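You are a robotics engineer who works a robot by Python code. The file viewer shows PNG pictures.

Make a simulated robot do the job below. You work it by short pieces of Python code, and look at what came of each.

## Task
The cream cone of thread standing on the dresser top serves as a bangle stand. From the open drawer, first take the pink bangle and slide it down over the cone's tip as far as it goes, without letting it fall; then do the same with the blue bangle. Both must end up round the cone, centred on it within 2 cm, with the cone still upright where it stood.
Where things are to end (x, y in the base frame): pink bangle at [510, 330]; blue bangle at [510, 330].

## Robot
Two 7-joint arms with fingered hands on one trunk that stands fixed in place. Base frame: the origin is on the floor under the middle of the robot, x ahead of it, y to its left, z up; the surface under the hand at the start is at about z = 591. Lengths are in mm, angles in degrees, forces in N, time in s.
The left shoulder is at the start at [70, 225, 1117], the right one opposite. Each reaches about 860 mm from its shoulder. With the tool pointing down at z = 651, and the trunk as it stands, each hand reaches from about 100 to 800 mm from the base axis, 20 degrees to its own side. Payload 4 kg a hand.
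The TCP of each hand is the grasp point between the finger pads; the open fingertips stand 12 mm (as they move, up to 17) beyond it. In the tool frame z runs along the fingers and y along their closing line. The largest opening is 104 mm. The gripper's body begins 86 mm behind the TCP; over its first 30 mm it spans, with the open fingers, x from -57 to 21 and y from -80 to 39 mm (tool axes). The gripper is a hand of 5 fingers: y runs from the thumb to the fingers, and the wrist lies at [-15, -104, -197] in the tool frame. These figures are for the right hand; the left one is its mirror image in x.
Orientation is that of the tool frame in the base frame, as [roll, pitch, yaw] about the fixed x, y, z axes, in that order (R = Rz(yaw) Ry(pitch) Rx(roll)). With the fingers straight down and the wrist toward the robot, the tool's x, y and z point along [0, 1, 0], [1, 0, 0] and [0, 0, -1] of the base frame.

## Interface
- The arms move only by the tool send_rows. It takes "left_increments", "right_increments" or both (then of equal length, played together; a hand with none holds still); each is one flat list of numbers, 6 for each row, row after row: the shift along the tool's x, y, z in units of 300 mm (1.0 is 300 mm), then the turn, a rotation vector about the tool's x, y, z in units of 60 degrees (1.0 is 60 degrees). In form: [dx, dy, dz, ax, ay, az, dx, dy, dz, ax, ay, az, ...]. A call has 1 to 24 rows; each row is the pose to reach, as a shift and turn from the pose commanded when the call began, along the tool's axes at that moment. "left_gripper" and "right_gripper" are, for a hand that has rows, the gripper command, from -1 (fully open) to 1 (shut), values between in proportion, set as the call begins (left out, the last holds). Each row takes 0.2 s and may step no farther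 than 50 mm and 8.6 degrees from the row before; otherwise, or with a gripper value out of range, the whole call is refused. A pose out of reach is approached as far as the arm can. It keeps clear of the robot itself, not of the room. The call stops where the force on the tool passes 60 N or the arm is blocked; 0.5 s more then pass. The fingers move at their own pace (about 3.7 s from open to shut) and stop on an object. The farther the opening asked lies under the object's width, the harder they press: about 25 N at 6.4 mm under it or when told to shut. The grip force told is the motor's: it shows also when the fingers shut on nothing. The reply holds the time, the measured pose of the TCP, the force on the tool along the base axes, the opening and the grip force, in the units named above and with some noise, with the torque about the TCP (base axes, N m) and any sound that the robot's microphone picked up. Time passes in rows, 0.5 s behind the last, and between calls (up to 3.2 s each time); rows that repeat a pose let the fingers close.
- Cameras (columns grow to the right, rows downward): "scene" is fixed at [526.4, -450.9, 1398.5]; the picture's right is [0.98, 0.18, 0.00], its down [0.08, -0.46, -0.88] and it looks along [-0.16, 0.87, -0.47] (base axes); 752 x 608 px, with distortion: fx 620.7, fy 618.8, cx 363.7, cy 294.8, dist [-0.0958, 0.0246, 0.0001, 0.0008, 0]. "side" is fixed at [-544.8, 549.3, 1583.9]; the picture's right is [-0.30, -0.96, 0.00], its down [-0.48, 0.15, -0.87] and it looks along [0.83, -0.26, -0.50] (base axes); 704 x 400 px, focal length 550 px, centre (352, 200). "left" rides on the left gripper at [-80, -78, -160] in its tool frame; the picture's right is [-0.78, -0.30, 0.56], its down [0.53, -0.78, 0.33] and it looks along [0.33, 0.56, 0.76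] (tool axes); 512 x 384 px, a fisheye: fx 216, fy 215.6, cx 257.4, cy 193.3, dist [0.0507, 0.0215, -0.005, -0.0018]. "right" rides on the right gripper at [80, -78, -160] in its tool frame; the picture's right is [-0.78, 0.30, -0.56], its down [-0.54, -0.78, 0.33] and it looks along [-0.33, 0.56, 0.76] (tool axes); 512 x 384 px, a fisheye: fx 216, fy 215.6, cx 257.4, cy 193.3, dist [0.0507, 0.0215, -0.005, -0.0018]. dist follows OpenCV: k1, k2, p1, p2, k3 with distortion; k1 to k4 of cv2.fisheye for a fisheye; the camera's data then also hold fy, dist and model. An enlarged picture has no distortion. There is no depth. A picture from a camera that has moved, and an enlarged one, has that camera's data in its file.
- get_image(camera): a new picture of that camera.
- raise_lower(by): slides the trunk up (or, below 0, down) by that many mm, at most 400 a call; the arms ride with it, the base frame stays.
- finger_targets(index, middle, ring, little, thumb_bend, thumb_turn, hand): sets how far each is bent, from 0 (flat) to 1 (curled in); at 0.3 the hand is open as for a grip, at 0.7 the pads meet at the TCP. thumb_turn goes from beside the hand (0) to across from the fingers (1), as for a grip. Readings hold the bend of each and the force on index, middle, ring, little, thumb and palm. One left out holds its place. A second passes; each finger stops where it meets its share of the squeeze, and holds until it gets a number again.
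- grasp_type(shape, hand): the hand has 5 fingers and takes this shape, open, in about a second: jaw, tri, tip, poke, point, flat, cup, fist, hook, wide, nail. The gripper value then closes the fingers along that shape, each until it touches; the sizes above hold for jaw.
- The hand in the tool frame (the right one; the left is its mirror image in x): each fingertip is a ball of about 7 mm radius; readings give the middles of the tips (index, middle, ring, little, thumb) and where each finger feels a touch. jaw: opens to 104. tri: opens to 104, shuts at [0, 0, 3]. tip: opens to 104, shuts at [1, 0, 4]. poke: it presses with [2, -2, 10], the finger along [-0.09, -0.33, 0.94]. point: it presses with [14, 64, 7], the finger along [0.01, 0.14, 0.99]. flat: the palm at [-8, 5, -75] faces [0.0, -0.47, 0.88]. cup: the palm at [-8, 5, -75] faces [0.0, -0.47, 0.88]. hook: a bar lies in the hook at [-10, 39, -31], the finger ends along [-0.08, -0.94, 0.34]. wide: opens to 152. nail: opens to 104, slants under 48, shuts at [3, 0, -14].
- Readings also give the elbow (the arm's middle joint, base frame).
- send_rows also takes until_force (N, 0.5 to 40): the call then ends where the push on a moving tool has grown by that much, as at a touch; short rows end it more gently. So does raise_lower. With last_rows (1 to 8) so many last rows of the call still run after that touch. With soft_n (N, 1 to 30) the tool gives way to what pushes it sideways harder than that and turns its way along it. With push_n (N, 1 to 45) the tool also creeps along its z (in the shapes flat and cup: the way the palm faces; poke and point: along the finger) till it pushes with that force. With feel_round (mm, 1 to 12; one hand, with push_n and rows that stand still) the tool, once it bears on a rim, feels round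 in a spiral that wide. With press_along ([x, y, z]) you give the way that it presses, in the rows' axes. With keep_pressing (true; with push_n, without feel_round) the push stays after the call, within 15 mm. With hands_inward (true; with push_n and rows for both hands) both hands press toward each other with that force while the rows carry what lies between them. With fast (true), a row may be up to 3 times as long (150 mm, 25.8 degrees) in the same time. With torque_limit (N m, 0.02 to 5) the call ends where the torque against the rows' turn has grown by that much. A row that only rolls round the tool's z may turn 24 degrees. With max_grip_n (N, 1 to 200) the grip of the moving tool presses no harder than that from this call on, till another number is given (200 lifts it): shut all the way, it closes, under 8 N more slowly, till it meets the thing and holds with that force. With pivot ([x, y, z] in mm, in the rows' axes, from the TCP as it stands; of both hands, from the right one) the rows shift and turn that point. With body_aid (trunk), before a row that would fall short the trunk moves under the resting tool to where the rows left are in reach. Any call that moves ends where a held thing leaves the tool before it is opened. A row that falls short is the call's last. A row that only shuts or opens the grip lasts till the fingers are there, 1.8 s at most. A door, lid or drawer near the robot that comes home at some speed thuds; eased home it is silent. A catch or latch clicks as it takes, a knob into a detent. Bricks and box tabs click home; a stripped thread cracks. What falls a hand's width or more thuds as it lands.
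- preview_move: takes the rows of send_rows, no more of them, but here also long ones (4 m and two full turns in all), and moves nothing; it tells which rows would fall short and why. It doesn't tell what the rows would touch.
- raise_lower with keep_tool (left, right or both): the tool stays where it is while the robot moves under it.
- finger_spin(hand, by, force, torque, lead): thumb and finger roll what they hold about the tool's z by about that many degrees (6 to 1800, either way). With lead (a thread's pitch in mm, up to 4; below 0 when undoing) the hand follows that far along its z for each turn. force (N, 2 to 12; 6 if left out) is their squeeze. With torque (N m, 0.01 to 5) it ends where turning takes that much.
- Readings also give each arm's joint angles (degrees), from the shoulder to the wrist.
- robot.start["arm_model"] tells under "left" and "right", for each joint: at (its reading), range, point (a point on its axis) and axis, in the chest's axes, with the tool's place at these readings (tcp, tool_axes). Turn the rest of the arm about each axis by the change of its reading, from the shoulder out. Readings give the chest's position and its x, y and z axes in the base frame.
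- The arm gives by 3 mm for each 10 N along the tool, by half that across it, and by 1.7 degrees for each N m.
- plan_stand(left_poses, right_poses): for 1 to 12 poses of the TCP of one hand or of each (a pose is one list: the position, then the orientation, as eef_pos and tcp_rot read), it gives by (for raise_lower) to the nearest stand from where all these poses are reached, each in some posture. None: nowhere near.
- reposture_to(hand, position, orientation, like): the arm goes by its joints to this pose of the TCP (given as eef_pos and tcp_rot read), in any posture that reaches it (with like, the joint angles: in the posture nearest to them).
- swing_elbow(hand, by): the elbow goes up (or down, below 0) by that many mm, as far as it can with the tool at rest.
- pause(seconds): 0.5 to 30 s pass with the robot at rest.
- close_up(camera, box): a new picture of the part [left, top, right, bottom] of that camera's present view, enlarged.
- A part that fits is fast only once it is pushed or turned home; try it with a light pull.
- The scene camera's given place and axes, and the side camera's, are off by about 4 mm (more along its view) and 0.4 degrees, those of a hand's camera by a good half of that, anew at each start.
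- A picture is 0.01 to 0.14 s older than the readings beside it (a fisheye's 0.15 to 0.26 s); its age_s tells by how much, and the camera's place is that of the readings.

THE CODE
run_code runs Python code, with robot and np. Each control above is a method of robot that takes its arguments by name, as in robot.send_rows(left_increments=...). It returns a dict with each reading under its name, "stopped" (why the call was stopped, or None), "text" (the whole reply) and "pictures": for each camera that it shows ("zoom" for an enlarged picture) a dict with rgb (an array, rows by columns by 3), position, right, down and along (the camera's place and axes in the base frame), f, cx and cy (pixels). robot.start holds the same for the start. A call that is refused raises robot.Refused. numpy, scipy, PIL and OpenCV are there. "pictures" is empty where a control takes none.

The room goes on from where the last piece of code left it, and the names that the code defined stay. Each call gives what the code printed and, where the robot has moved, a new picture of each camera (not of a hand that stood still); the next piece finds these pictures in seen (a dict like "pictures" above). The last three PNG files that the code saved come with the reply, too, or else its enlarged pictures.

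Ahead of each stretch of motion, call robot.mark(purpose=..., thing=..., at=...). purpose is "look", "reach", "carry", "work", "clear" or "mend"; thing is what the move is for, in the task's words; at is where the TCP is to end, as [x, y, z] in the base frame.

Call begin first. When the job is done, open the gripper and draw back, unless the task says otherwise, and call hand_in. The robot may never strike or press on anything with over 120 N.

Request:
begin()

```text
The code runs in /workdir/runs/start0.
time_s: 0.0
left_eef_pos: [332.5, 419.8, 1227.4]
left_tcp_rot: [180.0, 0.0, 90.0]
left_contact_force: [0.1, 0.5, -0.6]
left_moment: [0.03, -0.01, 0.02]
left_gripper_width: 103.8
left_grip_force: 0.1
left_shape: jaw
left_bend: [0.3, 0.3, 0.3, 0.3, 0.3, 0.97]
left_finger forces: [0.0, 0.0, 0.1, 0.0, 0.0, 0.0]
left_fingertips: [[-5.1, 57.9, 3.7], [11.7, 59.2, 4.0], [27.9, 60.7, -0.1], [43.0, 57.5, -18.7], [-0.1, -58.8, 3.1]]
left_joint angles: [36.5, 108.9, 14.1, 108.8, 112.4, -96.1, 22.5]
left_elbow: [20.5, 536.9, 1217.9]
right_eef_pos: [481.4, 52.5, 1175.2]
right_tcp_rot: [-180.0, 0.0, 89.9]
right_contact_force: [-0.2, -0.2, -0.2]
right_moment: [0.03, 0.02, 0.01]
right_gripper_width: 103.7
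right_grip_force: 0.1
right_shape: jaw
right_bend: [0.3, 0.3, 0.3, 0.3, 0.3, 0.97]
right_finger forces: [0.0, 0.0, 0.0, 0.0, 0.1, 0.1]
right_fingertips: [[6.3, 58.1, 2.9], [-10.4, 59.5, 4.1], [-27.5, 59.0, 0.4], [-42.7, 56.7, -19.0], [0.0, -59.0, 1.6]]
right_joint angles: [120.2, 9.4, -78.1, 90.9, -96.6, 100.8, -99.8]
right_elbow: [351.6, -257.6, 1286.1]
trunk travel left (down, up): [-612.0, 328.0]
chest position: [-0.6, -0.1, 1116.2]
chest axes: [[1.0, 0.0, -0.0001], [0.0, 1.0, -0.0002], [0.0001, 0.0002, 1.0]]
at 0 s; pictures: scene, right, left, side
```

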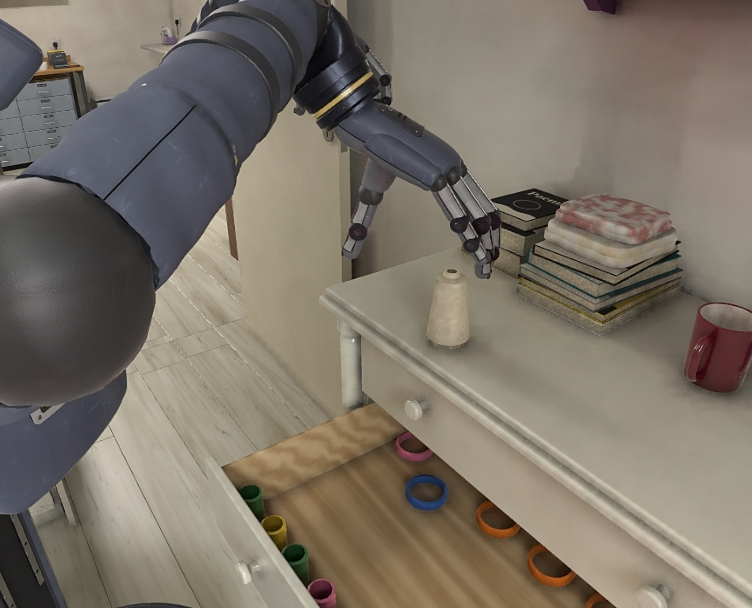

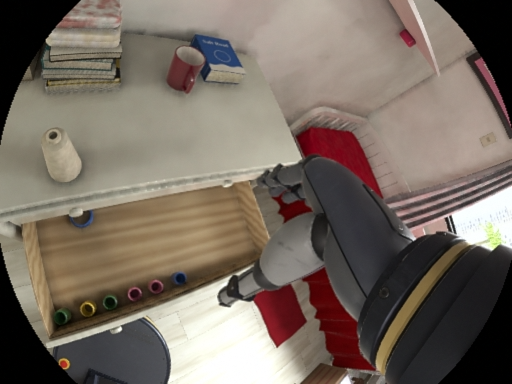

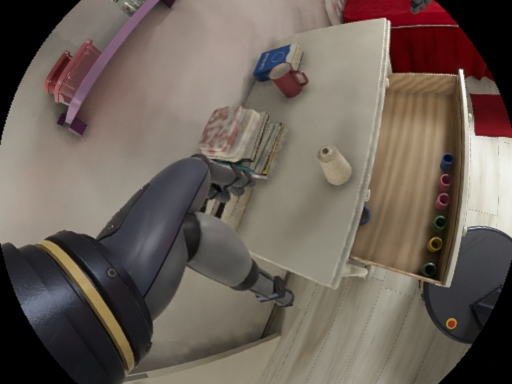

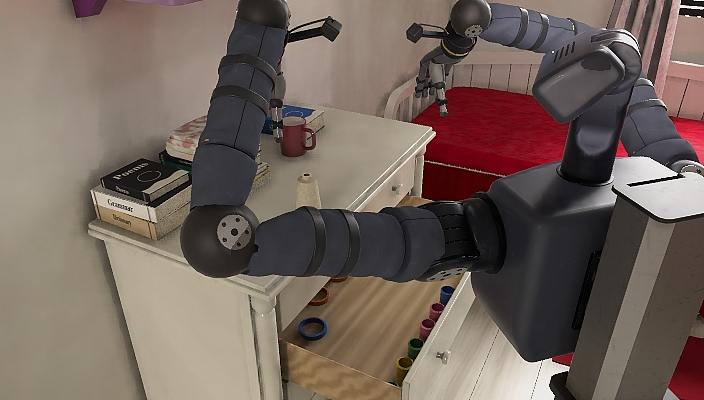

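```python
import pprint
S=robot.start
for k,v in S.items():
    if k not in('pictures','text'): print(k, v)
for k,p in S['pictures'].items():
    print(k,{a:b for a,b in p.items() if a!='rgb'})
z1=robot.close_up(camera='scene',box=[370,410,490,520])
z2=robot.close_up(camera='scene',box=[390,250,510,370])
z3=robot.close_up(camera='side',box=[260,260,380,380])
for z in (z1,z2,z3):
    print({a:b for a,b in z['pictures']['zoom'].items() if a!='rgb'}, z['pictures']['zoom']['rgb'].shape)
```

```text
stopped None
time_s 0.0
left_eef_pos [332.5, 419.8, 1227.4]
left_tcp_rot [180.0, 0.0, 90.0]
left_contact_force [0.1, 0.5, -0.6]
left_moment [0.03, -0.01, 0.02]
left_gripper_width 103.8
left_grip_force 0.1
left_shape jaw
left_bend [0.3, 0.3, 0.3, 0.3, 0.3, 0.97]
left_finger forces [0.0, 0.0, 0.1, 0.0, 0.0, 0.0]
left_fingertips [[-5.1, 57.9, 3.7], [11.7, 59.2, 4.0], [27.9, 60.7, -0.1], [43.0, 57.5, -18.7], [-0.1, -58.8, 3.1]]
left_joint angles [36.5, 108.9, 14.1, 108.8, 112.4, -96.1, 22.5]
left_elbow [20.5, 536.9, 1217.9]
right_eef_pos [481.4, 52.5, 1175.2]
right_tcp_rot [-180.0, 0.0, 89.9]
right_contact_force [-0.2, -0.2, -0.2]
right_moment [0.03, 0.02, 0.01]
right_gripper_width 103.7
right_grip_force 0.1
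right_shape jaw
right_bend [0.3, 0.3, 0.3, 0.3, 0.3, 0.97]
right_finger forces [0.0, 0.0, 0.0, 0.0, 0.1, 0.1]
right_fingertips [[6.3, 58.1, 2.9], [-10.4, 59.5, 4.1], [-27.5, 59.0, 0.4], [-42.7, 56.7, -19.0], [0.0, -59.0, 1.6]]
right_joint angles [120.2, 9.4, -78.1, 90.9, -96.6, 100.8, -99.8]
right_elbow [351.6, -257.6, 1286.1]
trunk travel left (down, up) [-612.0, 328.0]
chest position [-0.6, -0.1, 1116.2]
chest axes [[1.0, 0.0, -0.0001], [0.0, 1.0, -0.0002], [0.0001, 0.0002, 1.0]]
arm_model {'left': {'at': [36.53, 108.91, 14.11, 108.83, 112.39, -96.08, 22.47], 'range': [[-66.0, 170.0], [-23.0, 147.0], [-147.0, 147.0], [2.0, 144.0], [-164.0, 164.0], [-115.0, 115.0], [-172.0, 172.0]], 'point': [[69.8, 154.8, 0.1], [69.8, 224.8, 0.1], [50.7, 318.4, 25.9], [19.0, 535.4, 101.4], [85.9, 515.0, 174.5], [227.2, 434.9, 308.9], [260.3, 434.9, 265.0]], 'axis': [[0.0, -1.0, -0.0002], [0.8035, -0.0001, 0.5953], [0.193, -0.946, -0.2606], [0.7421, 0.3145, -0.592], [-0.6698, 0.3803, -0.6377], [-0.3054, -0.924, -0.2302], [-0.602, 0.0, 0.7985]], 'slides': [False, False, False, False, False, False, False], 'tcp': [331.6, 419.9, 111.7], 'tool_axes': [[0.0001, 1.0, 0.0001], [1.0, -0.0001, 0.0002], [0.0002, 0.0001, -1.0]]}, 'right': {'at': [120.2, 9.38, -78.13, 90.87, -96.64, 100.8, -99.78], 'range': [[-66.0, 170.0], [-23.0, 147.0], [-147.0, 147.0], [2.0, 144.0], [-164.0, 164.0], [-115.0, 115.0], [-172.0, 172.0]], 'point': [[69.8, -155.2, 0.0], [69.8, -225.2, 0.0], [154.3, -241.4, 49.2], [351.9, -259.7, 169.0], [371.1, -166.7, 203.9], [375.6, 37.3, 256.7], [408.7, 37.3, 212.8]], 'axis': [[0.0, -1.0, -0.0002], [0.5032, 0.0002, -0.8642], [0.8526, -0.1631, 0.4964], [-0.5214, -0.203, 0.8288], [0.0215, 0.9679, 0.2506], [-0.7871, 0.1709, -0.5927], [0.6016, -0.0001, -0.7988]], 'slides': [False, False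, False, False, False, False, False], 'tcp': [480.0, 52.4, 59.4], 'tool_axes': [[0.0009, 1.0, 0.0006], [1.0, -0.0009, -0.0003], [-0.0003, 0.0006, -1.0]]}}
scene {'position': array([ 526.4, -450.9, 1398.5]), 'right': array([0.9842, 0.1773, 0.    ]), 'down': array([ 0.0833, -0.4624, -0.8827]), 'along': array([-0.1565,  0.8687, -0.4699]), 'f': 620.7, 'cx': 363.7, 'cy': 294.8, 'fy': 618.8, 'dist': array([-0.0958,  0.0246,  0.0001,  0.0008,  0.    ]), 'model': 'radial', 'age_s': 0.109}
right {'position': array([ 402.1,  133.4, 1335.8]), 'right': array([ 0.2969, -0.7757,  0.5569]), 'down': array([-0.7769, -0.5353, -0.3314]), 'along': array([ 0.5552, -0.3343, -0.7615]), 'f': 216.0, 'cx': 257.4, 'cy': 193.3, 'fy': 215.6, 'dist': array([ 0.0507,  0.0215, -0.005 , -0.0018]), 'model': 'fisheye', 'age_s': 0.201}
left {'position': array([ 255.3,  339.7, 1388.2]), 'right': array([-0.2942, -0.7769, -0.5566]), 'down': array([-0.7769,  0.5336, -0.3342]), 'along': array([ 0.5568,  0.3341, -0.7606]), 'f': 216.0, 'cx': 257.4, 'cy': 193.3, 'fy': 215.6, 'dist': array([ 0.0507,  0.0215, -0.005 , -0.0018]), 'model': 'fisheye', 'age_s': 0.223}
side {'position': array([-544.8,  549.3, 1583.9]), 'right': array([-0.2955, -0.9553,  0.    ]), 'down': array([-0.4755,  0.1471, -0.8673]), 'along': array([ 0.8286, -0.2563, -0.4977]), 'f': 549.5, 'cx': 352.0, 'cy': 200.0, 'age_s': 0.113}
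{'position': array([ 526.4, -450.9, 1398.5]), 'right': array([0.9842, 0.1773, 0.    ]), 'down': array([ 0.0833, -0.4624, -0.8827]), 'along': array([-0.1565,  0.8687, -0.4699]), 'f': 3305.4, 'cx': 17.6, 'cy': -617.2, 'age_s': 0.109} (605, 752, 3)
{'position': array([ 526.4, -450.9, 1398.5]), 'right': array([0.9842, 0.1773, 0.    ]), 'down': array([ 0.0833, -0.4624, -0.8827]), 'along': array([-0.1565,  0.8687, -0.4699]), 'f': 3103.3, 'cx': -57.7, 'cy': 226.0, 'age_s': 0.109} (605, 752, 3)
{'position': array([-544.8,  549.3, 1583.9]), 'right': array([-0.2955, -0.9553,  0.    ]), 'down': array([-0.4755,  0.1471, -0.8673]), 'along': array([ 0.8286, -0.2563, -0.4977]), 'f': 1831.7, 'cx': 458.7, 'cy': -200.0, 'age_s': 0.113} (400, 704, 3)
at 0 s; pictures: 002_zoom.png, 003_zoom.png, 004_zoom.png
```

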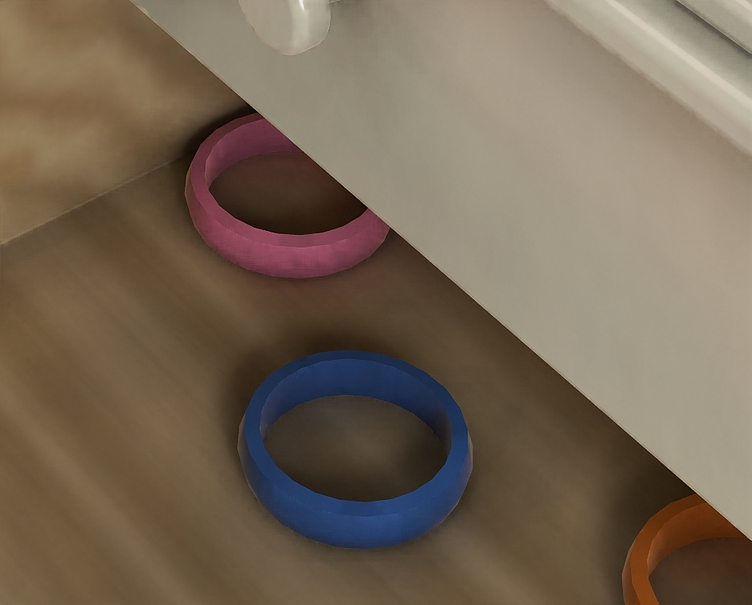

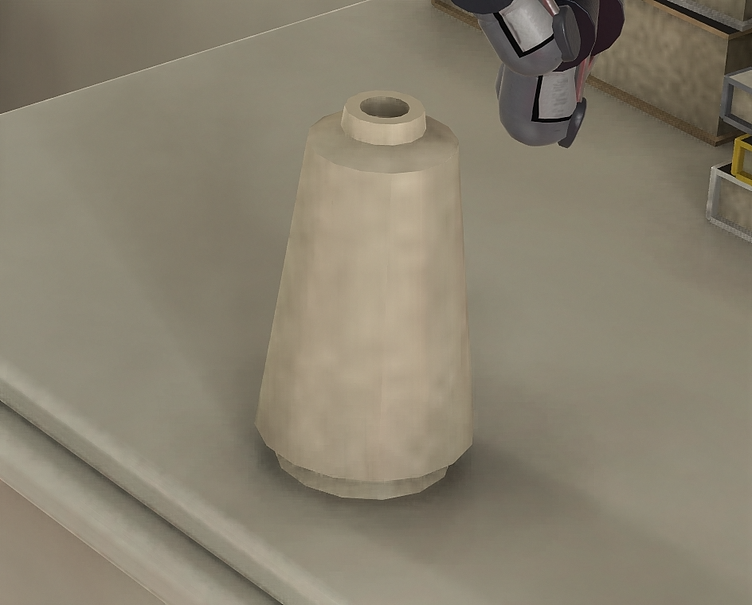

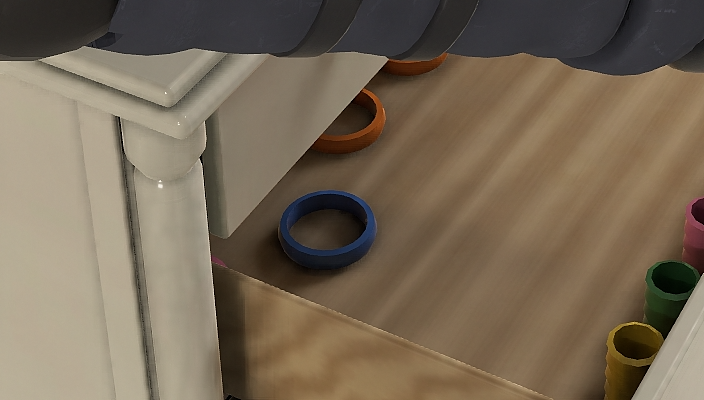

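```python
import cv2
from PIL import Image
from scipy.spatial.transform import Rotation as Rot
np.set_printoptions(precision=1,suppress=True)
def ray(p,uv):
    uv=np.array(uv,float).reshape(1,1,2)
    K=np.array([[p['f'],0,p['cx']],[0,p.get('fy',p['f']),p['cy']],[0,0,1]])
    if p.get('model')=='fisheye':
        n=cv2.fisheye.undistortPoints(uv,K,np.array(p['dist'],float)).ravel()
    elif 'dist' in p:
        n=cv2.undistortPoints(uv,K,np.array(p['dist'],float)).ravel()
    else:
        n=np.array([(uv[0,0,0]-p['cx'])/p['f'],(uv[0,0,1]-p['cy'])/p['f']])
    d=n[0]*np.array(p['right'])+n[1]*np.array(p['down'])+np.array(p['along'])
    return np.array(p['position'],float),d/np.linalg.norm(d)
def proj(p,P):
    P=np.atleast_2d(np.array(P,float))
    M=np.array([p['right'],p['down'],p['along']])
    c=(P-np.array(p['position']))@M.T
    K=np.array([[p['f'],0,p['cx']],[0,p.get('fy',p['f']),p['cy']],[0,0,1]])
    if p.get('model')=='fisheye':
        return cv2.fisheye.projectPoints(c.reshape(-1,1,3),np.zeros(3),np.zeros(3),K,np.array(p['dist'],float))[0].reshape(-1,2)
    return cv2.projectPoints(c.reshape(-1,1,3),np.zeros(3),np.zeros(3),K,np.array(p.get('dist',np.zeros(5)),float))[0].reshape(-1,2)
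def tri(*obs):
    A=np.zeros((3,3));b=np.zeros(3);rs=[]
    for p,uv in obs:
        o,d=ray(p,uv);M=np.eye(3)-np.outer(d,d);A+=M;b+=M@o;rs.append((o,M))
    X=np.linalg.solve(A,b)
    return X,[round(float(np.linalg.norm(M@(X-o))),1) for o,M in rs]
def onz(p,uv,z):
    o,d=ray(p,uv);return o+d*(z-o[2])/d[2]
def onx(p,uv,x):
    o,d=ray(p,uv);return o+d*(x-o[0])/d[0]
def ony(p,uv,y):
    o,d=ray(p,uv);return o+d*(y-o[1])/d[1]
def zoom(cam,box):
    return robot.close_up(camera=cam,box=box)['pictures']['zoom']
Z1=z1['pictures']['zoom'];Z2=z2['pictures']['zoom'];Z3=z3['pictures']['zoom']
print('blue top centre',tri((Z1,(356,430)),(Z3,(327,223))))
Z4=zoom('side',[270,150,350,230])
Z5=zoom('right',[10,110,130,240])
Z6=zoom('left',[300,130,400,240])
```

```text
blue top centre (array([495. , 333.7, 603.7]), [0.4, 0.4])
at 0 s; pictures: 005_zoom.png, 006_zoom.png, 007_zoom.png
```

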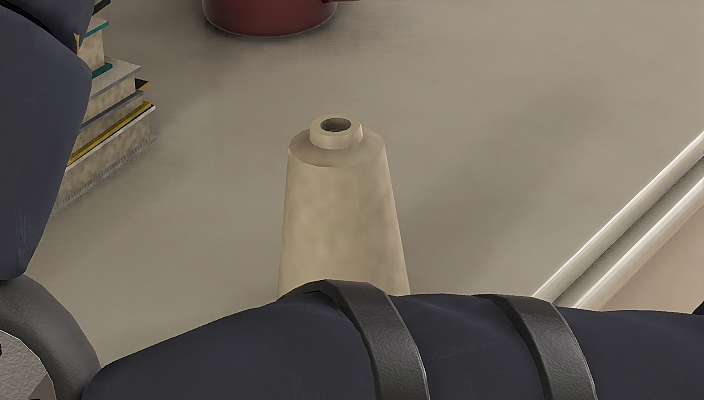

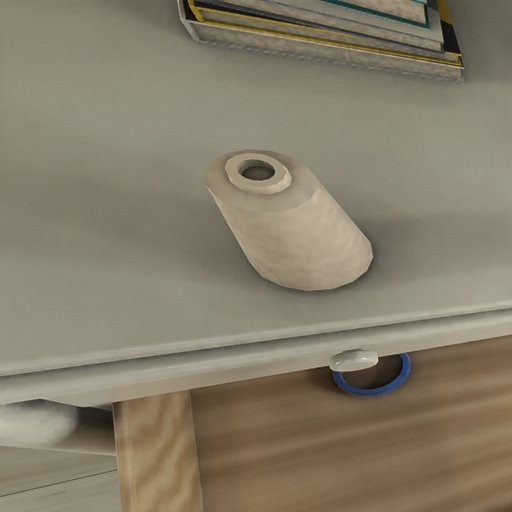

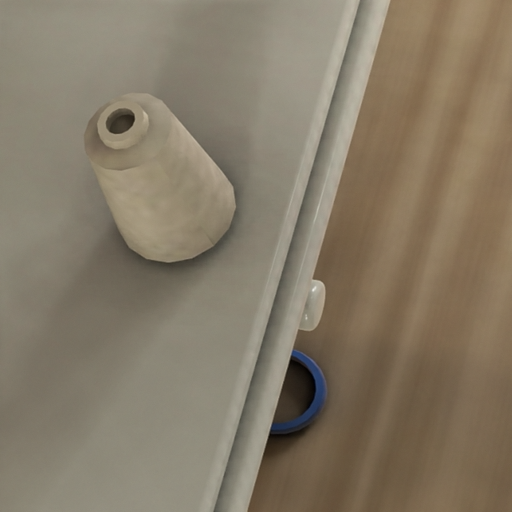

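```python
print('cone tip',tri((Z2,(385,106.5)),(Z4,(336,124.5)),(Z5,(256.5,170)),(Z6,(120,121))))
print('cone tip',tri((Z2,(385,106.5)),(Z4,(336,124.5))))
print('cone tip',tri((Z5,(256.5,170)),(Z6,(120,121))))
for Z in (Z5,Z6): print({a:b for a,b in Z.items() if a!='rgb'})
Z7=zoom('scene',[290,270,490,470])
Z8=zoom('scene',[190,400,440,608])
Z9=zoom('side',[230,250,490,400])
```

```text
cone tip (array([ 508.1,  327.5, 1029.4]), [3.3, 2.8, 3.6, 0.3])
cone tip (array([ 510.9,  325.8, 1029. ]), [1.9, 1.9])
cone tip (array([ 504.6,  327.3, 1033.1]), [1.1, 1.1])
{'position': array([ 402.1,  133.4, 1335.8]), 'right': array([ 0.3, -0.8,  0.6]), 'down': array([-0.8, -0.5, -0.3]), 'along': array([ 0.6, -0.3, -0.8]), 'f': 398.1, 'cx': 772.6, 'cy': 316.5, 'age_s': 0.201}
{'position': array([ 255.3,  339.7, 1388.2]), 'right': array([-0.3, -0.8, -0.6]), 'down': array([-0.8,  0.5, -0.3]), 'along': array([ 0.6,  0.3, -0.8]), 'f': 862.5, 'cx': -163.4, 'cy': 296.0, 'age_s': 0.223}
at 0 s; pictures: 008_zoom.png, 009_zoom.png, 010_zoom.png
```

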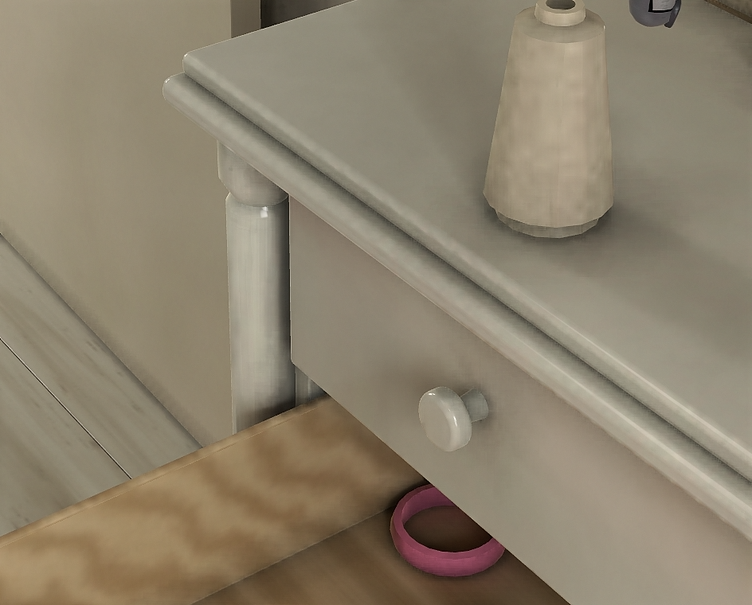

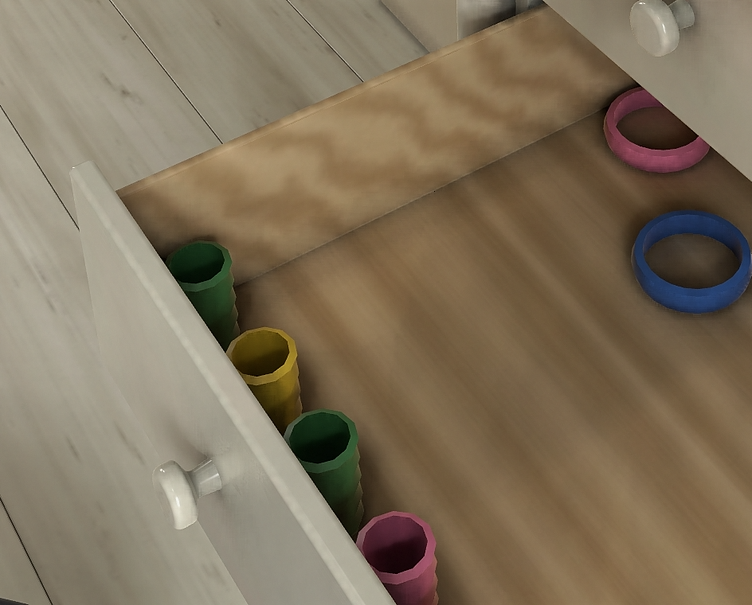

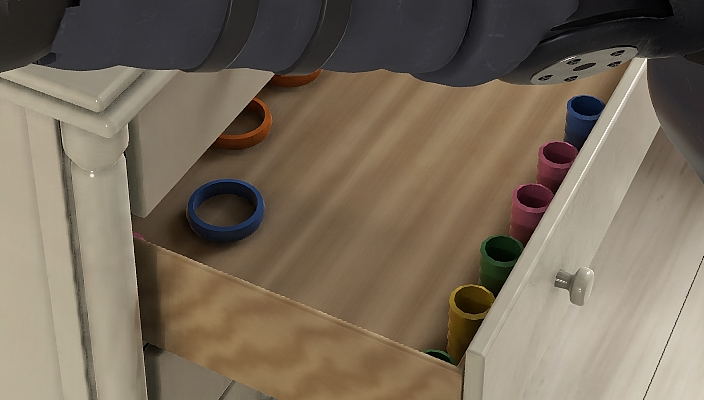

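```python
print('top corner',tri((Z7,(186,55)),(Z3,(168,96))))
print('lip corner',tri((Z7,(165,85)),(Z3,(183,127))))
print('upper drawer bottom-left',tri((Z7,(292,361)),(Z3,(226,236))))
print('open drawer front outer',tri((Z8,(73,168)),(Z9,(484,357))))
print('open drawer front inner',tri((Z8,(90,162)),(Z9,(468,351))))
print('yellow cup',tri((Z8,(262,352)),(Z9,(472,299))))
print('green cup',tri((Z8,(322,437)),(Z9,(502,249))))
print('pink cup',tri((Z8,(396,543)),(Z9,(533,196))))
print('knob open',tri((Z8,(172,497)),(Z9,(586,286))))
print('knob upper',tri((Z7,(438,420)),(Z5,(354,365)),(Z6,(319,306))))
P=S['pictures']
for uv in [(240,287),(400,205),(600,108)]: print('floor/wall',onz(Z8,uv,591))
for z in (603,607):
    print('pink',onz(Z1,(294,178),z),'blue',onz(Z1,(356,430),z))
print('orange',onz(P['scene'],(498,517),604),onz(P['scene'],(551,563),604))
# dresser edge
for uv in [(186,55),(470,258),(752,457)]: print('top edge',onz(Z7,uv,932))
for uv in [(292,361),(430,483),(570,605)]: print('upper drawer bottom edge',onz(Z7,uv,745))
for uv in [(388,20),(337,288)]: print('left cam top corners',onz(P['left'],uv,920))
print('side far corner',onz(P['side'],(433,128),932))
```

```text
top corner (array([297.8, 463.8, 910.6]), [0.3, 0.3])
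lip corner (array([287. , 457.6, 894. ]), [1.1, 1.1])
upper drawer bottom-left (array([366.2, 427.8, 730.9]), [0.9, 0.9])
open drawer front outer (array([154.7, 215.1, 723.2]), [2.1, 2.1])
open drawer front inner (array([162.6, 223.2, 722.6]), [0.5, 0.5])
yellow cup (array([273.1, 172.3, 651. ]), [1.1, 1.1])
green cup (array([320. , 125.2, 650.9]), [1.3, 1.3])
pink cup (array([372.3,  72.2, 652.3]), [1.1, 1.1])
knob open (array([256.8,  75.6, 653.4]), [2.1, 2.1])
knob upper (array([461.9, 290.3, 808. ]), [3.3, 3.6, 1.5])
floor/wall [225.  268.7 591. ]
floor/wall [305.  353.3 591. ]
floor/wall [419.8 468.3 591. ]
pink [463.2 449.6 603. ] blue [495.3 334.8 603. ]
pink [463.6 445.  607. ] blue [495.4 330.9 607. ]
orange [616.9 290.3 604. ] [696.9 210.5 604. ]
top edge [307.8 423.1 932. ]
top edge [479.5 252.  932. ]
top edge [599.8 133.6 932. ]
upper drawer bottom edge [369.2 408.1 745. ]
upper drawer bottom edge [460.3 316.1 745. ]
upper drawer bottom edge [537.8 239.  745. ]
left cam top corners [ 900.4 -161.9  920. ]
left cam top corners [280.4 452.6 920. ]
side far corner [ 893.5 -157.5  932. ]
at 0 s; pictures: none, as the robot has not moved
```

```python
H1=zoom('scene',[270,30,530,290])
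H2=zoom('right',[200,130,400,330])
H3=zoom('side',[390,0,510,125])
```

```text
at 0 s; pictures: 011_zoom.png, 012_zoom.png, 013_zoom.png
```

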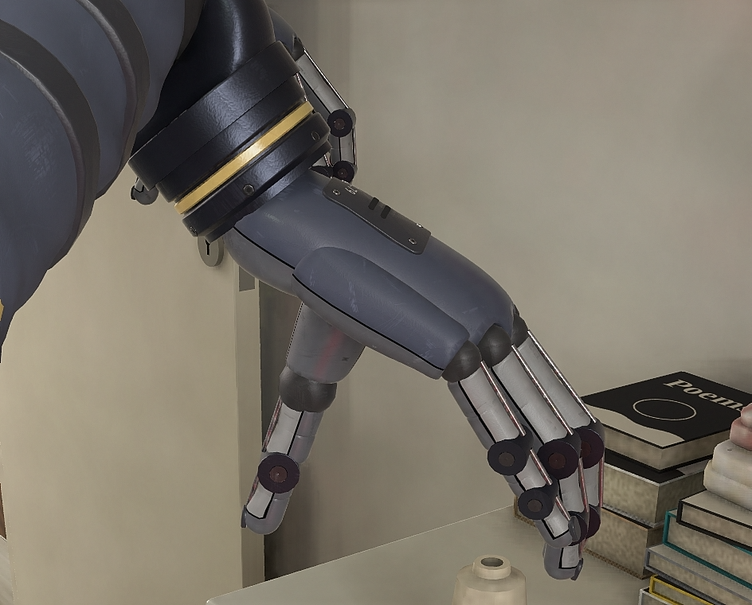

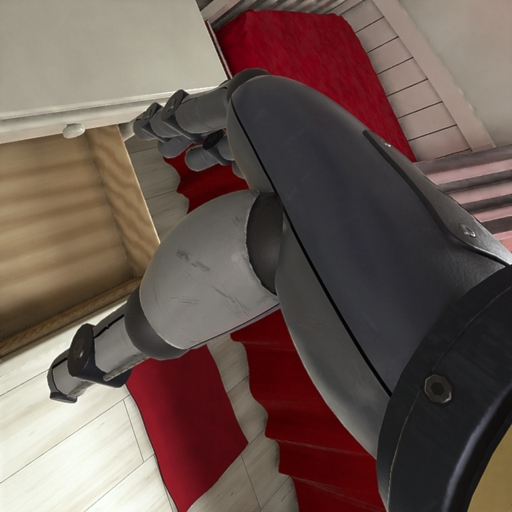

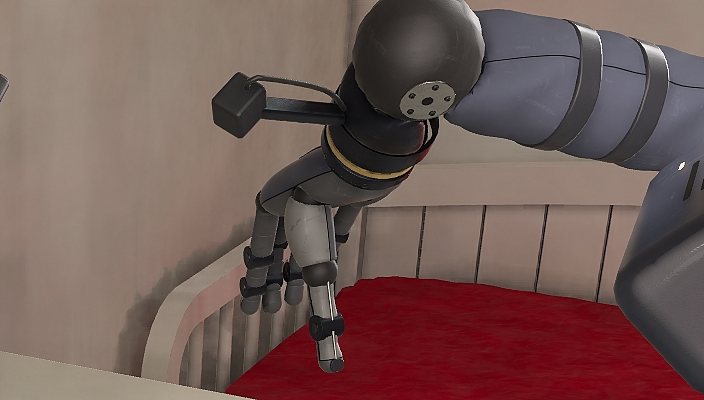

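```python
H4=zoom('left',[110,130,310,330])
H5=zoom('side',[230,0,350,150])
H6=zoom('scene',[400,140,520,285])
```

```text
at 0 s; pictures: 014_zoom.png, 015_zoom.png, 016_zoom.png
```

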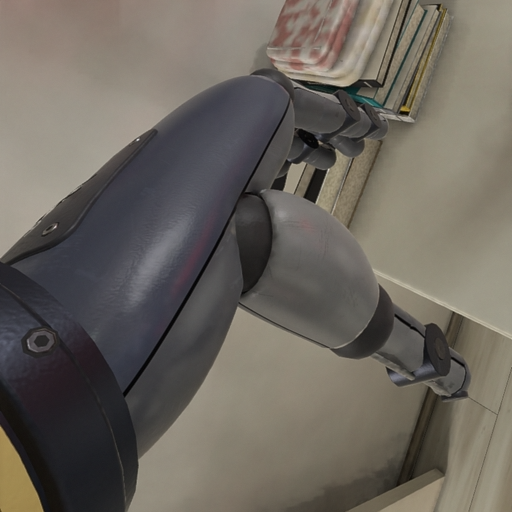

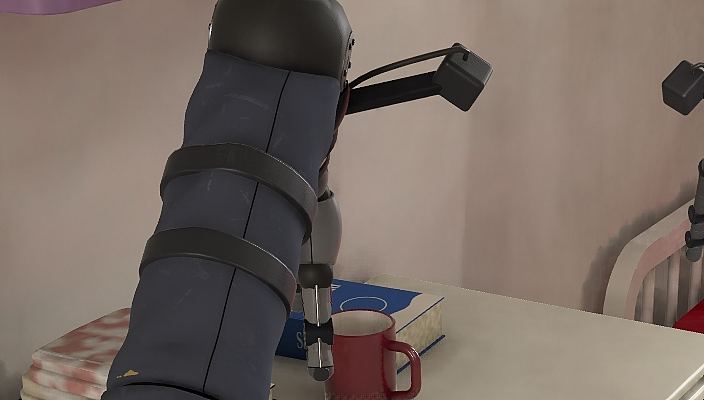

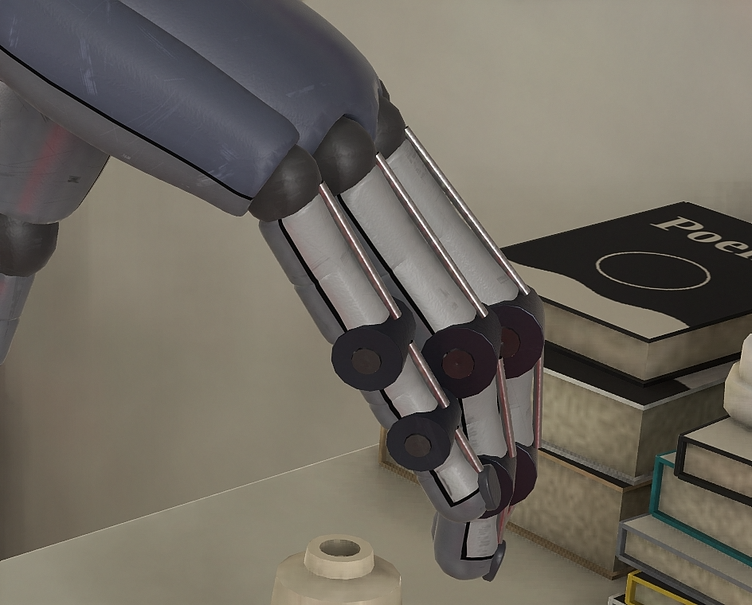

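```python
def RR(rpy): return Rot.from_euler('xyz',rpy,degrees=True).as_matrix()
def cam_in_tool(p,pos,R):
    q=dict(p); q['position']=R.T@(np.array(p['position'])-np.array(pos))
    for k in('right','down','along'): q[k]=R.T@np.array(p[k])
    return q
Rr=RR(S['right_tcp_rot']);pr=np.array(S['right_eef_pos'])
h1,h2,h3,h6=[cam_in_tool(h,pr,Rr) for h in (H1,H2,H3,H6)]
print('little MCP',onx(h6,(287,180),-46),'PIP',onx(h6,(366,362),-53),'DIP',onx(h6,(418,445),-51),'tip',onx(h6,(462,490),-43))
print('ring MCP',onx(h6,(340,153),-29),'PIP',onx(h6,(458,365),-37),'tip',onx(h6,(466,550),-28))
print('middle PIP',onx(h6,(508,341),-20))
print('thumb tip',tri((h1,(263,516)),(h3,(331,362)),(h2,(66,378))))
print('thumb IP',tri((h1,(279,470)),(h3,(326,326)),(h2,(98,355))))
print('thumb MCP',tri((h1,(308,385)),(h3,(319,270)),(h2,(163,322))))
print('index MCP',tri((h3,(267,203)),(h2,(252,92))))
print('index PIP',tri((h3,(258,257)),(h2,(183,115))))
print('index DIP',tri((h3,(252,288)),(h2,(156,122))))
print('camera body',ony(h3,(238,105),-85))
for uv in [(298,75),(312,105),(330,140),(330,165),(430,230),(490,275),(515,305)]: print('back',onx(h1,uv,-10))
for uv in [(130,165),(175,208),(200,238),(245,270),(300,300),(440,378)]: print('under',onx(h1,uv,-20),onx(h1,uv,-50))
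for uv in [(365,350),(340,380),(300,305),(287,365)]: print('thumb meta',onx(h1,uv,2))
print('wrist ball',ony(h3,(354,55),-104),ony(h3,(485,55),-104))
B1=zoom('scene',[395,465,460,520])
B2=zoom('scene',[385,420,445,475])
B3=zoom('side',[290,310,335,345])
```

```text
little MCP [-46.   20.8 -78.4] PIP [-53.   37.8 -46.6] DIP [-51.   48.6 -29.8] tip [-43.   57.8 -17.6]
ring MCP [-29.   29.5 -78.9] PIP [-37.   54.9 -40.9] tip [-28.   60.2   2.3]
middle PIP [-20.   64.5 -40. ]
thumb tip (array([  0.7, -59.4,   2.7]), [3.1, 3.3, 3.4])
thumb IP (array([  1.9, -51.9, -17.9]), [3.3, 4.4, 3.0])
thumb MCP (array([  4.3, -41.6, -52.1]), [3.2, 4.3, 3.4])
index MCP (array([ 16.3,  21.3, -83.2]), [0.4, 0.4])
index PIP (array([ 14.5,  34.4, -42.9]), [0.5, 0.5])
index DIP (array([ 12.8,  44.7, -17.8]), [0.5, 0.5])
camera body [  86.5  -85.  -174.5]
back [ -10.   -41.7 -162. ]
back [ -10.   -36.8 -152.6]
back [ -10.   -30.6 -141.4]
back [ -10.   -30.4 -133.2]
back [ -10.     4.9 -112.5]
back [-10.   26.5 -97.9]
back [-10.   35.9 -87.8]
under [ -20.   -98.7 -132.8] [ -50.   -89.7 -138.4]
under [ -20.   -83.3 -118.8] [ -50.   -75.2 -125.3]
under [ -20.   -74.6 -108.8] [ -50.   -67.2 -115.9]
under [-20.  -58.7 -98.3] [ -50.   -52.2 -106. ]
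under [-20.  -39.  -88.6] [-50.  -33.7 -96.9]
under [-20.   11.7 -63. ] [-50.   13.8 -72.9]
thumb meta [  2.  -18.3 -64.8]
thumb meta [  2.  -27.5 -52.7]
thumb meta [  2.  -42.9 -80.6]
thumb meta [  2.  -47.8 -57.3]
wrist ball [  25.8 -104.  -202.1] [ -57.5 -104.  -197.2]
at 0 s; pictures: 017_zoom.png, 018_zoom.png, 019_zoom.png
```

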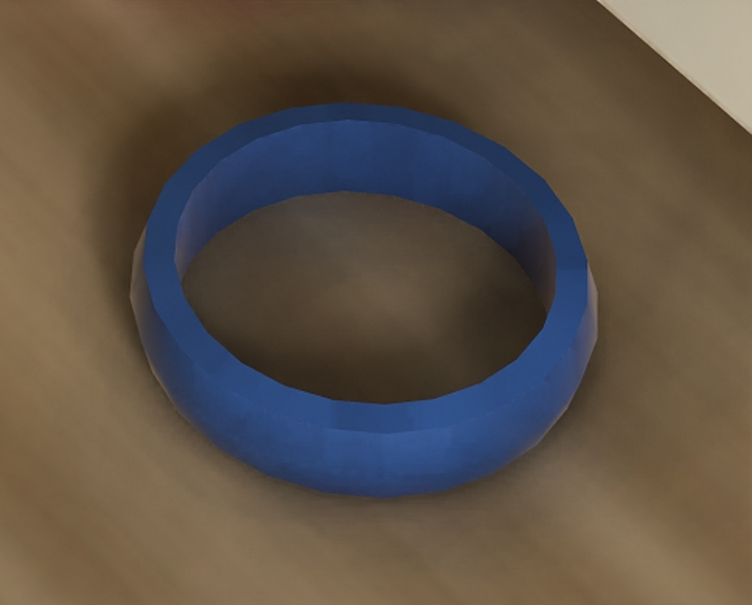

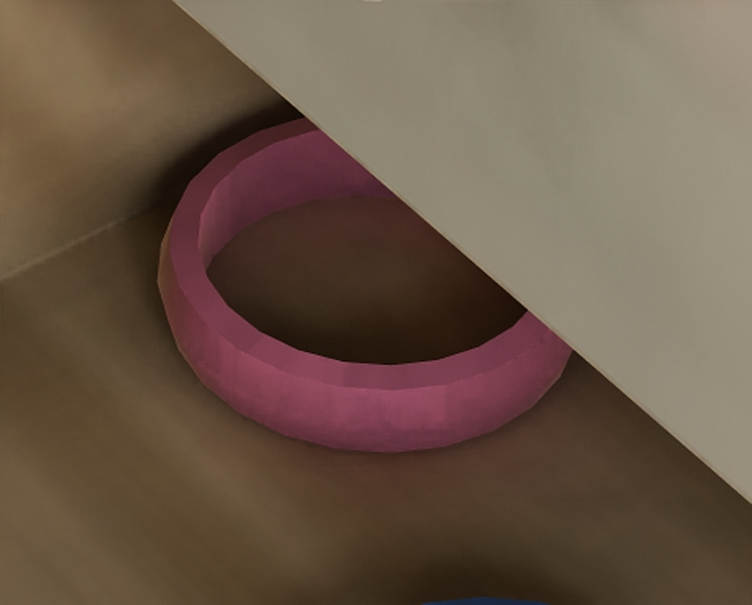

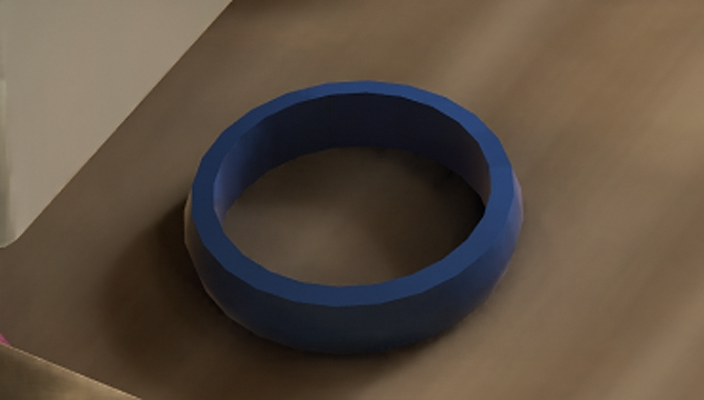

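```python
from scipy.optimize import least_squares
def circ(p,uvs,z):
    Q=np.array([onz(p,uv,z)[:2] for uv in uvs])
    r=least_squares(lambda a:np.linalg.norm(Q-a[:2],axis=1)-a[2],[*Q.mean(0),30])
    return r.x,round(float(np.abs(r.fun).max()),2)
bi=[(176,247),(181,214),(196,183),(222,156),(255,136),(294,124),(337,119),(381,121),(425,131),(466,147),(502,171),(531,201),(549,234),(556,269),(554,303),(540,336),(514,364),(480,386),(440,400),(385,404),(335,400),(288,386),(245,364),(210,333),(185,293)]
bo=[(144,255),(148,222),(167,181),(202,147),(243,122),(290,108),(345,102),(400,106),(455,120),(503,145),(544,179),(572,218),(587,262),(586,305),(569,348),(537,385),(495,411),(442,428),(385,433),(326,427),(270,410),(220,381),(180,343),(155,300)]
bb=[(185,275),(205,243),(235,218),(270,201),(305,193),(345,191),(390,195),(430,205),(470,222),(505,246),(530,275)]
si=[(214,199),(221,166),(245,131),(293,103),(330,94),(367,92),(420,104),(466,134),(489,178),(485,210),(467,240),(435,265),(395,281),(350,286),(300,281),(255,260),(225,228)]
pi_=[(199,225),(215,185),(242,162),(280,141),(315,130),(204,268),(225,300),(260,330),(305,352),(350,362),(392,365),(440,359),(485,343),(520,318)]
po=[(170,240),(180,200),(208,165),(250,135),(300,118),(178,286),(205,326),(245,358),(295,378),(345,387),(392,389),(445,384),(497,365),(545,330)]
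for z in (604,607):
    print(z,'blue inner',circ(B1,bi,z),'outer top',circ(B1,bo,z),'side',circ(B3,si,z))
    print('  pink inner',circ(B2,pi_,z),'outer top',circ(B2,po,z))
for z in (586,588,591): print(z,'blue bottom inner',circ(B1,bb,z))
def width(p,uv1,uv2,C):
    o,d1=ray(p,uv1);o,d2=ray(p,uv2)
    D=np.linalg.norm(np.array(C)-o); return D*np.linalg.norm(d1-d2)
print('blue OD',width(B1,(130,288),(598,305),(495,334,596)))
def zat(p,uv,xy):
    o,d=ray(p,uv); t=(np.array(xy)-o[:2])@d[:2]/(d[:2]@d[:2]); return o+t*d
c=(510,328)
print('thread top',width(Z2,(307,140),(459,145),(510,328,1020)),zat(Z2,(383,142),c))
print('thread bottom',width(Z2,(255,425),(473,441),(510,328,920)),zat(Z2,(364,430),c))
print('core bottom',width(Z2,(277,455),(447,465),(510,328,912)),zat(Z2,(362,452),c))
print('tip',width(Z2,(345,105),(425,108),(510,328,1029)),zat(Z2,(385,106.5),c))
C1=zoom('scene',[415,310,485,360])
```

```text
604 blue inner (array([495.3, 334.5,  30.9]), 0.4) outer top (array([495.5, 333.6,  35.7]), 0.32) side (array([495.9, 333.1,  31. ]), 0.82)
  pink inner (array([462.3, 450. ,  30.6]), 0.25) outer top (array([461.8, 448.3,  35.2]), 0.67)
607 blue inner (array([495.4, 331.5,  30.7]), 0.39) outer top (array([495.6, 330.6,  35.6]), 0.31) side (array([492.7, 333.7,  30.9]), 0.81)
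  pink inner (array([462.6, 446.6,  30.4]), 0.25) outer top (array([462.1, 444.9,  35.1]), 0.67)
586 blue bottom inner (array([495.6, 336.4,  31. ]), 0.33)
588 blue bottom inner (array([495.7, 334.4,  31. ]), 0.33)
591 blue bottom inner (array([495.8, 331.5,  30.9]), 0.33)
blue OD 75.46616164628333
thread top 41.59073251760428 [ 510.1  328.  1015.2]
thread bottom 63.02557935280551 [510.8 328.  921.7]
core bottom 49.32012021883118 [510.7 328.  914.1]
tip 21.789282227710412 [ 509.9  328.  1026.1]
at 0 s; pictures: 020_zoom.png
```

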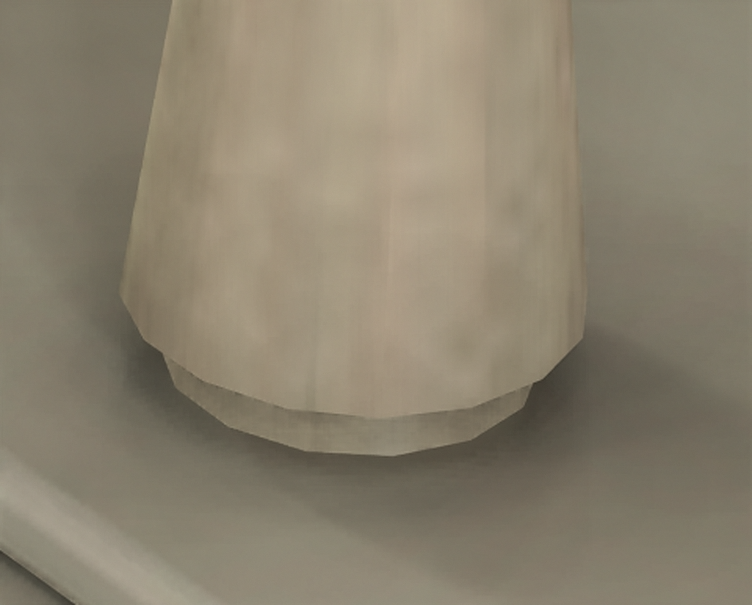

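```python
s2=np.sqrt(.5)
def UV(P): P=np.array(P,float); return np.stack([(P[...,0]+P[...,1])*s2,(P[...,1]-P[...,0])*s2,P[...,2]],-1)
def XY(Q): Q=np.array(Q,float); return np.stack([(Q[...,0]-Q[...,1])*s2,(Q[...,0]+Q[...,1])*s2,Q[...,2]],-1)
# side wall top: scene and side
for z in (685,695,705,715):
    print(z,[UV(onz(Z8,uv,z)) for uv in [(120,192),(545,6)]],[UV(onz(Z9,uv,z)) for uv in [(137,237),(462,370)]])
for uv in [(240,287),(400,205),(600,108)]: print('floor/wall',UV(onz(Z8,uv,588)))
for uv in [(292,361),(430,483),(570,605)]: print('upper drawer bottom edge',UV(onz(Z7,uv,731)))
for uv in [(186,55),(470,258),(752,457)]: print('top edge',UV(onz(Z7,uv,911)))
for uv in [(519,297),(600,337),(683,296),(495,272),(520,280)]: print('books',onz(P['scene'],uv,912),UV(onz(P['scene'],uv,912)))
for uv in [(157,240),(98,219),(191,218)]: print('books2',onz(P['side'],uv,912),UV(onz(P['side'],uv,912)))
print('mug',onz(P['scene'],(715,378),912))
print('knob',width(Z7,(440,388),(447,452),(462,290,808)))
r=robot.preview_move(left_increments=[0,0,0.3,0,0,0, -0.3,0,1.0,0,0,0])
print(r)
```

```text
685 [array([290.2,  50.7, 685. ]), array([591.9,  50.7, 685. ])] [array([583.6,  28.6, 685. ]), array([280.7,  30.5, 685. ])]
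695 [array([286.9,  40.3, 695. ]), array([584.3,  40.3, 695. ])] [array([577.2,  36.8, 695. ]), array([277.7,  38.8, 695. ])]
705 [array([283.6,  30. , 705. ]), array([576.8,  29.9, 705. ])] [array([570.7,  45.1, 705. ]), array([274.6,  47. , 705. ])]
715 [array([280.3,  19.6, 715. ]), array([569.2,  19.5, 715. ])] [array([564.3,  53.4, 715. ]), array([271.5,  55.3, 715. ])]
floor/wall [350.2  33.6 588. ]
floor/wall [467.   36.8 588. ]
floor/wall [630.1  37.  588. ]
upper drawer bottom edge [560.2  42.9 731. ]
upper drawer bottom edge [559.6 -89.4 731. ]
upper drawer bottom edge [ 559.9 -201.   731. ]
top edge [537.7 116.3 911. ]
top edge [ 538.1 -137.   911. ]
top edge [ 539.6 -313.3  911. ]
books [620.4 486.7 912. ] [782.8 -94.5 912. ]
books [736.2 378.5 912. ] [ 788.2 -252.9  912. ]
books [899.9 540.6 912. ] [1018.6 -254.1  912. ]
books [581.4 576.6 912. ] [818.8  -3.4 912. ]
books [624.7 551.8 912. ] [831.9 -51.6 912. ]
books2 [532.1 661.2 912. ] [843.8  91.3 912. ]
books2 [663.2 791.7 912. ] [1028.8   90.8  912. ]
books2 [604.1 585.6 912. ] [841.2 -13.1 912. ]
mug [879. 295. 912.]
knob 31.71458051576824
{'stopped': None, 'text': 'left hand would fall short: row 2 (row 2: joint 4 at its end (1 is at the shoulder); short by 80.0 mm and 0.0 degrees; the last pose is in reach with the trunk moved by -150.0 mm; with body_aid the robot looks for a place from which the rows are in reach)\nleft fingertips at the last pose, as now bent (base frame): [[390.0, 324.0, 925.0], [391.0, 341.0, 924.0], [392.0, 358.0, 928.0], [389.0, 373.0, 947.0], [273.0, 330.0, 926.0]]', 'left hand would fall short': 'row 2 (row 2: joint 4 at its end (1 is at the shoulder); short by 80.0 mm and 0.0 degrees; the last pose is in reach with the trunk moved by -150.0 mm; with body_aid the robot looks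 for a place from which the rows are in reach)', 'left fingertips at the last pose, as now bent (base frame)': [[390.0, 324.0, 925.0], [391.0, 341.0, 924.0], [392.0, 358.0, 928.0], [389.0, 373.0, 947.0], [273.0, 330.0, 926.0]], 'pictures': {}}
at 0 s; pictures: scene, side
```

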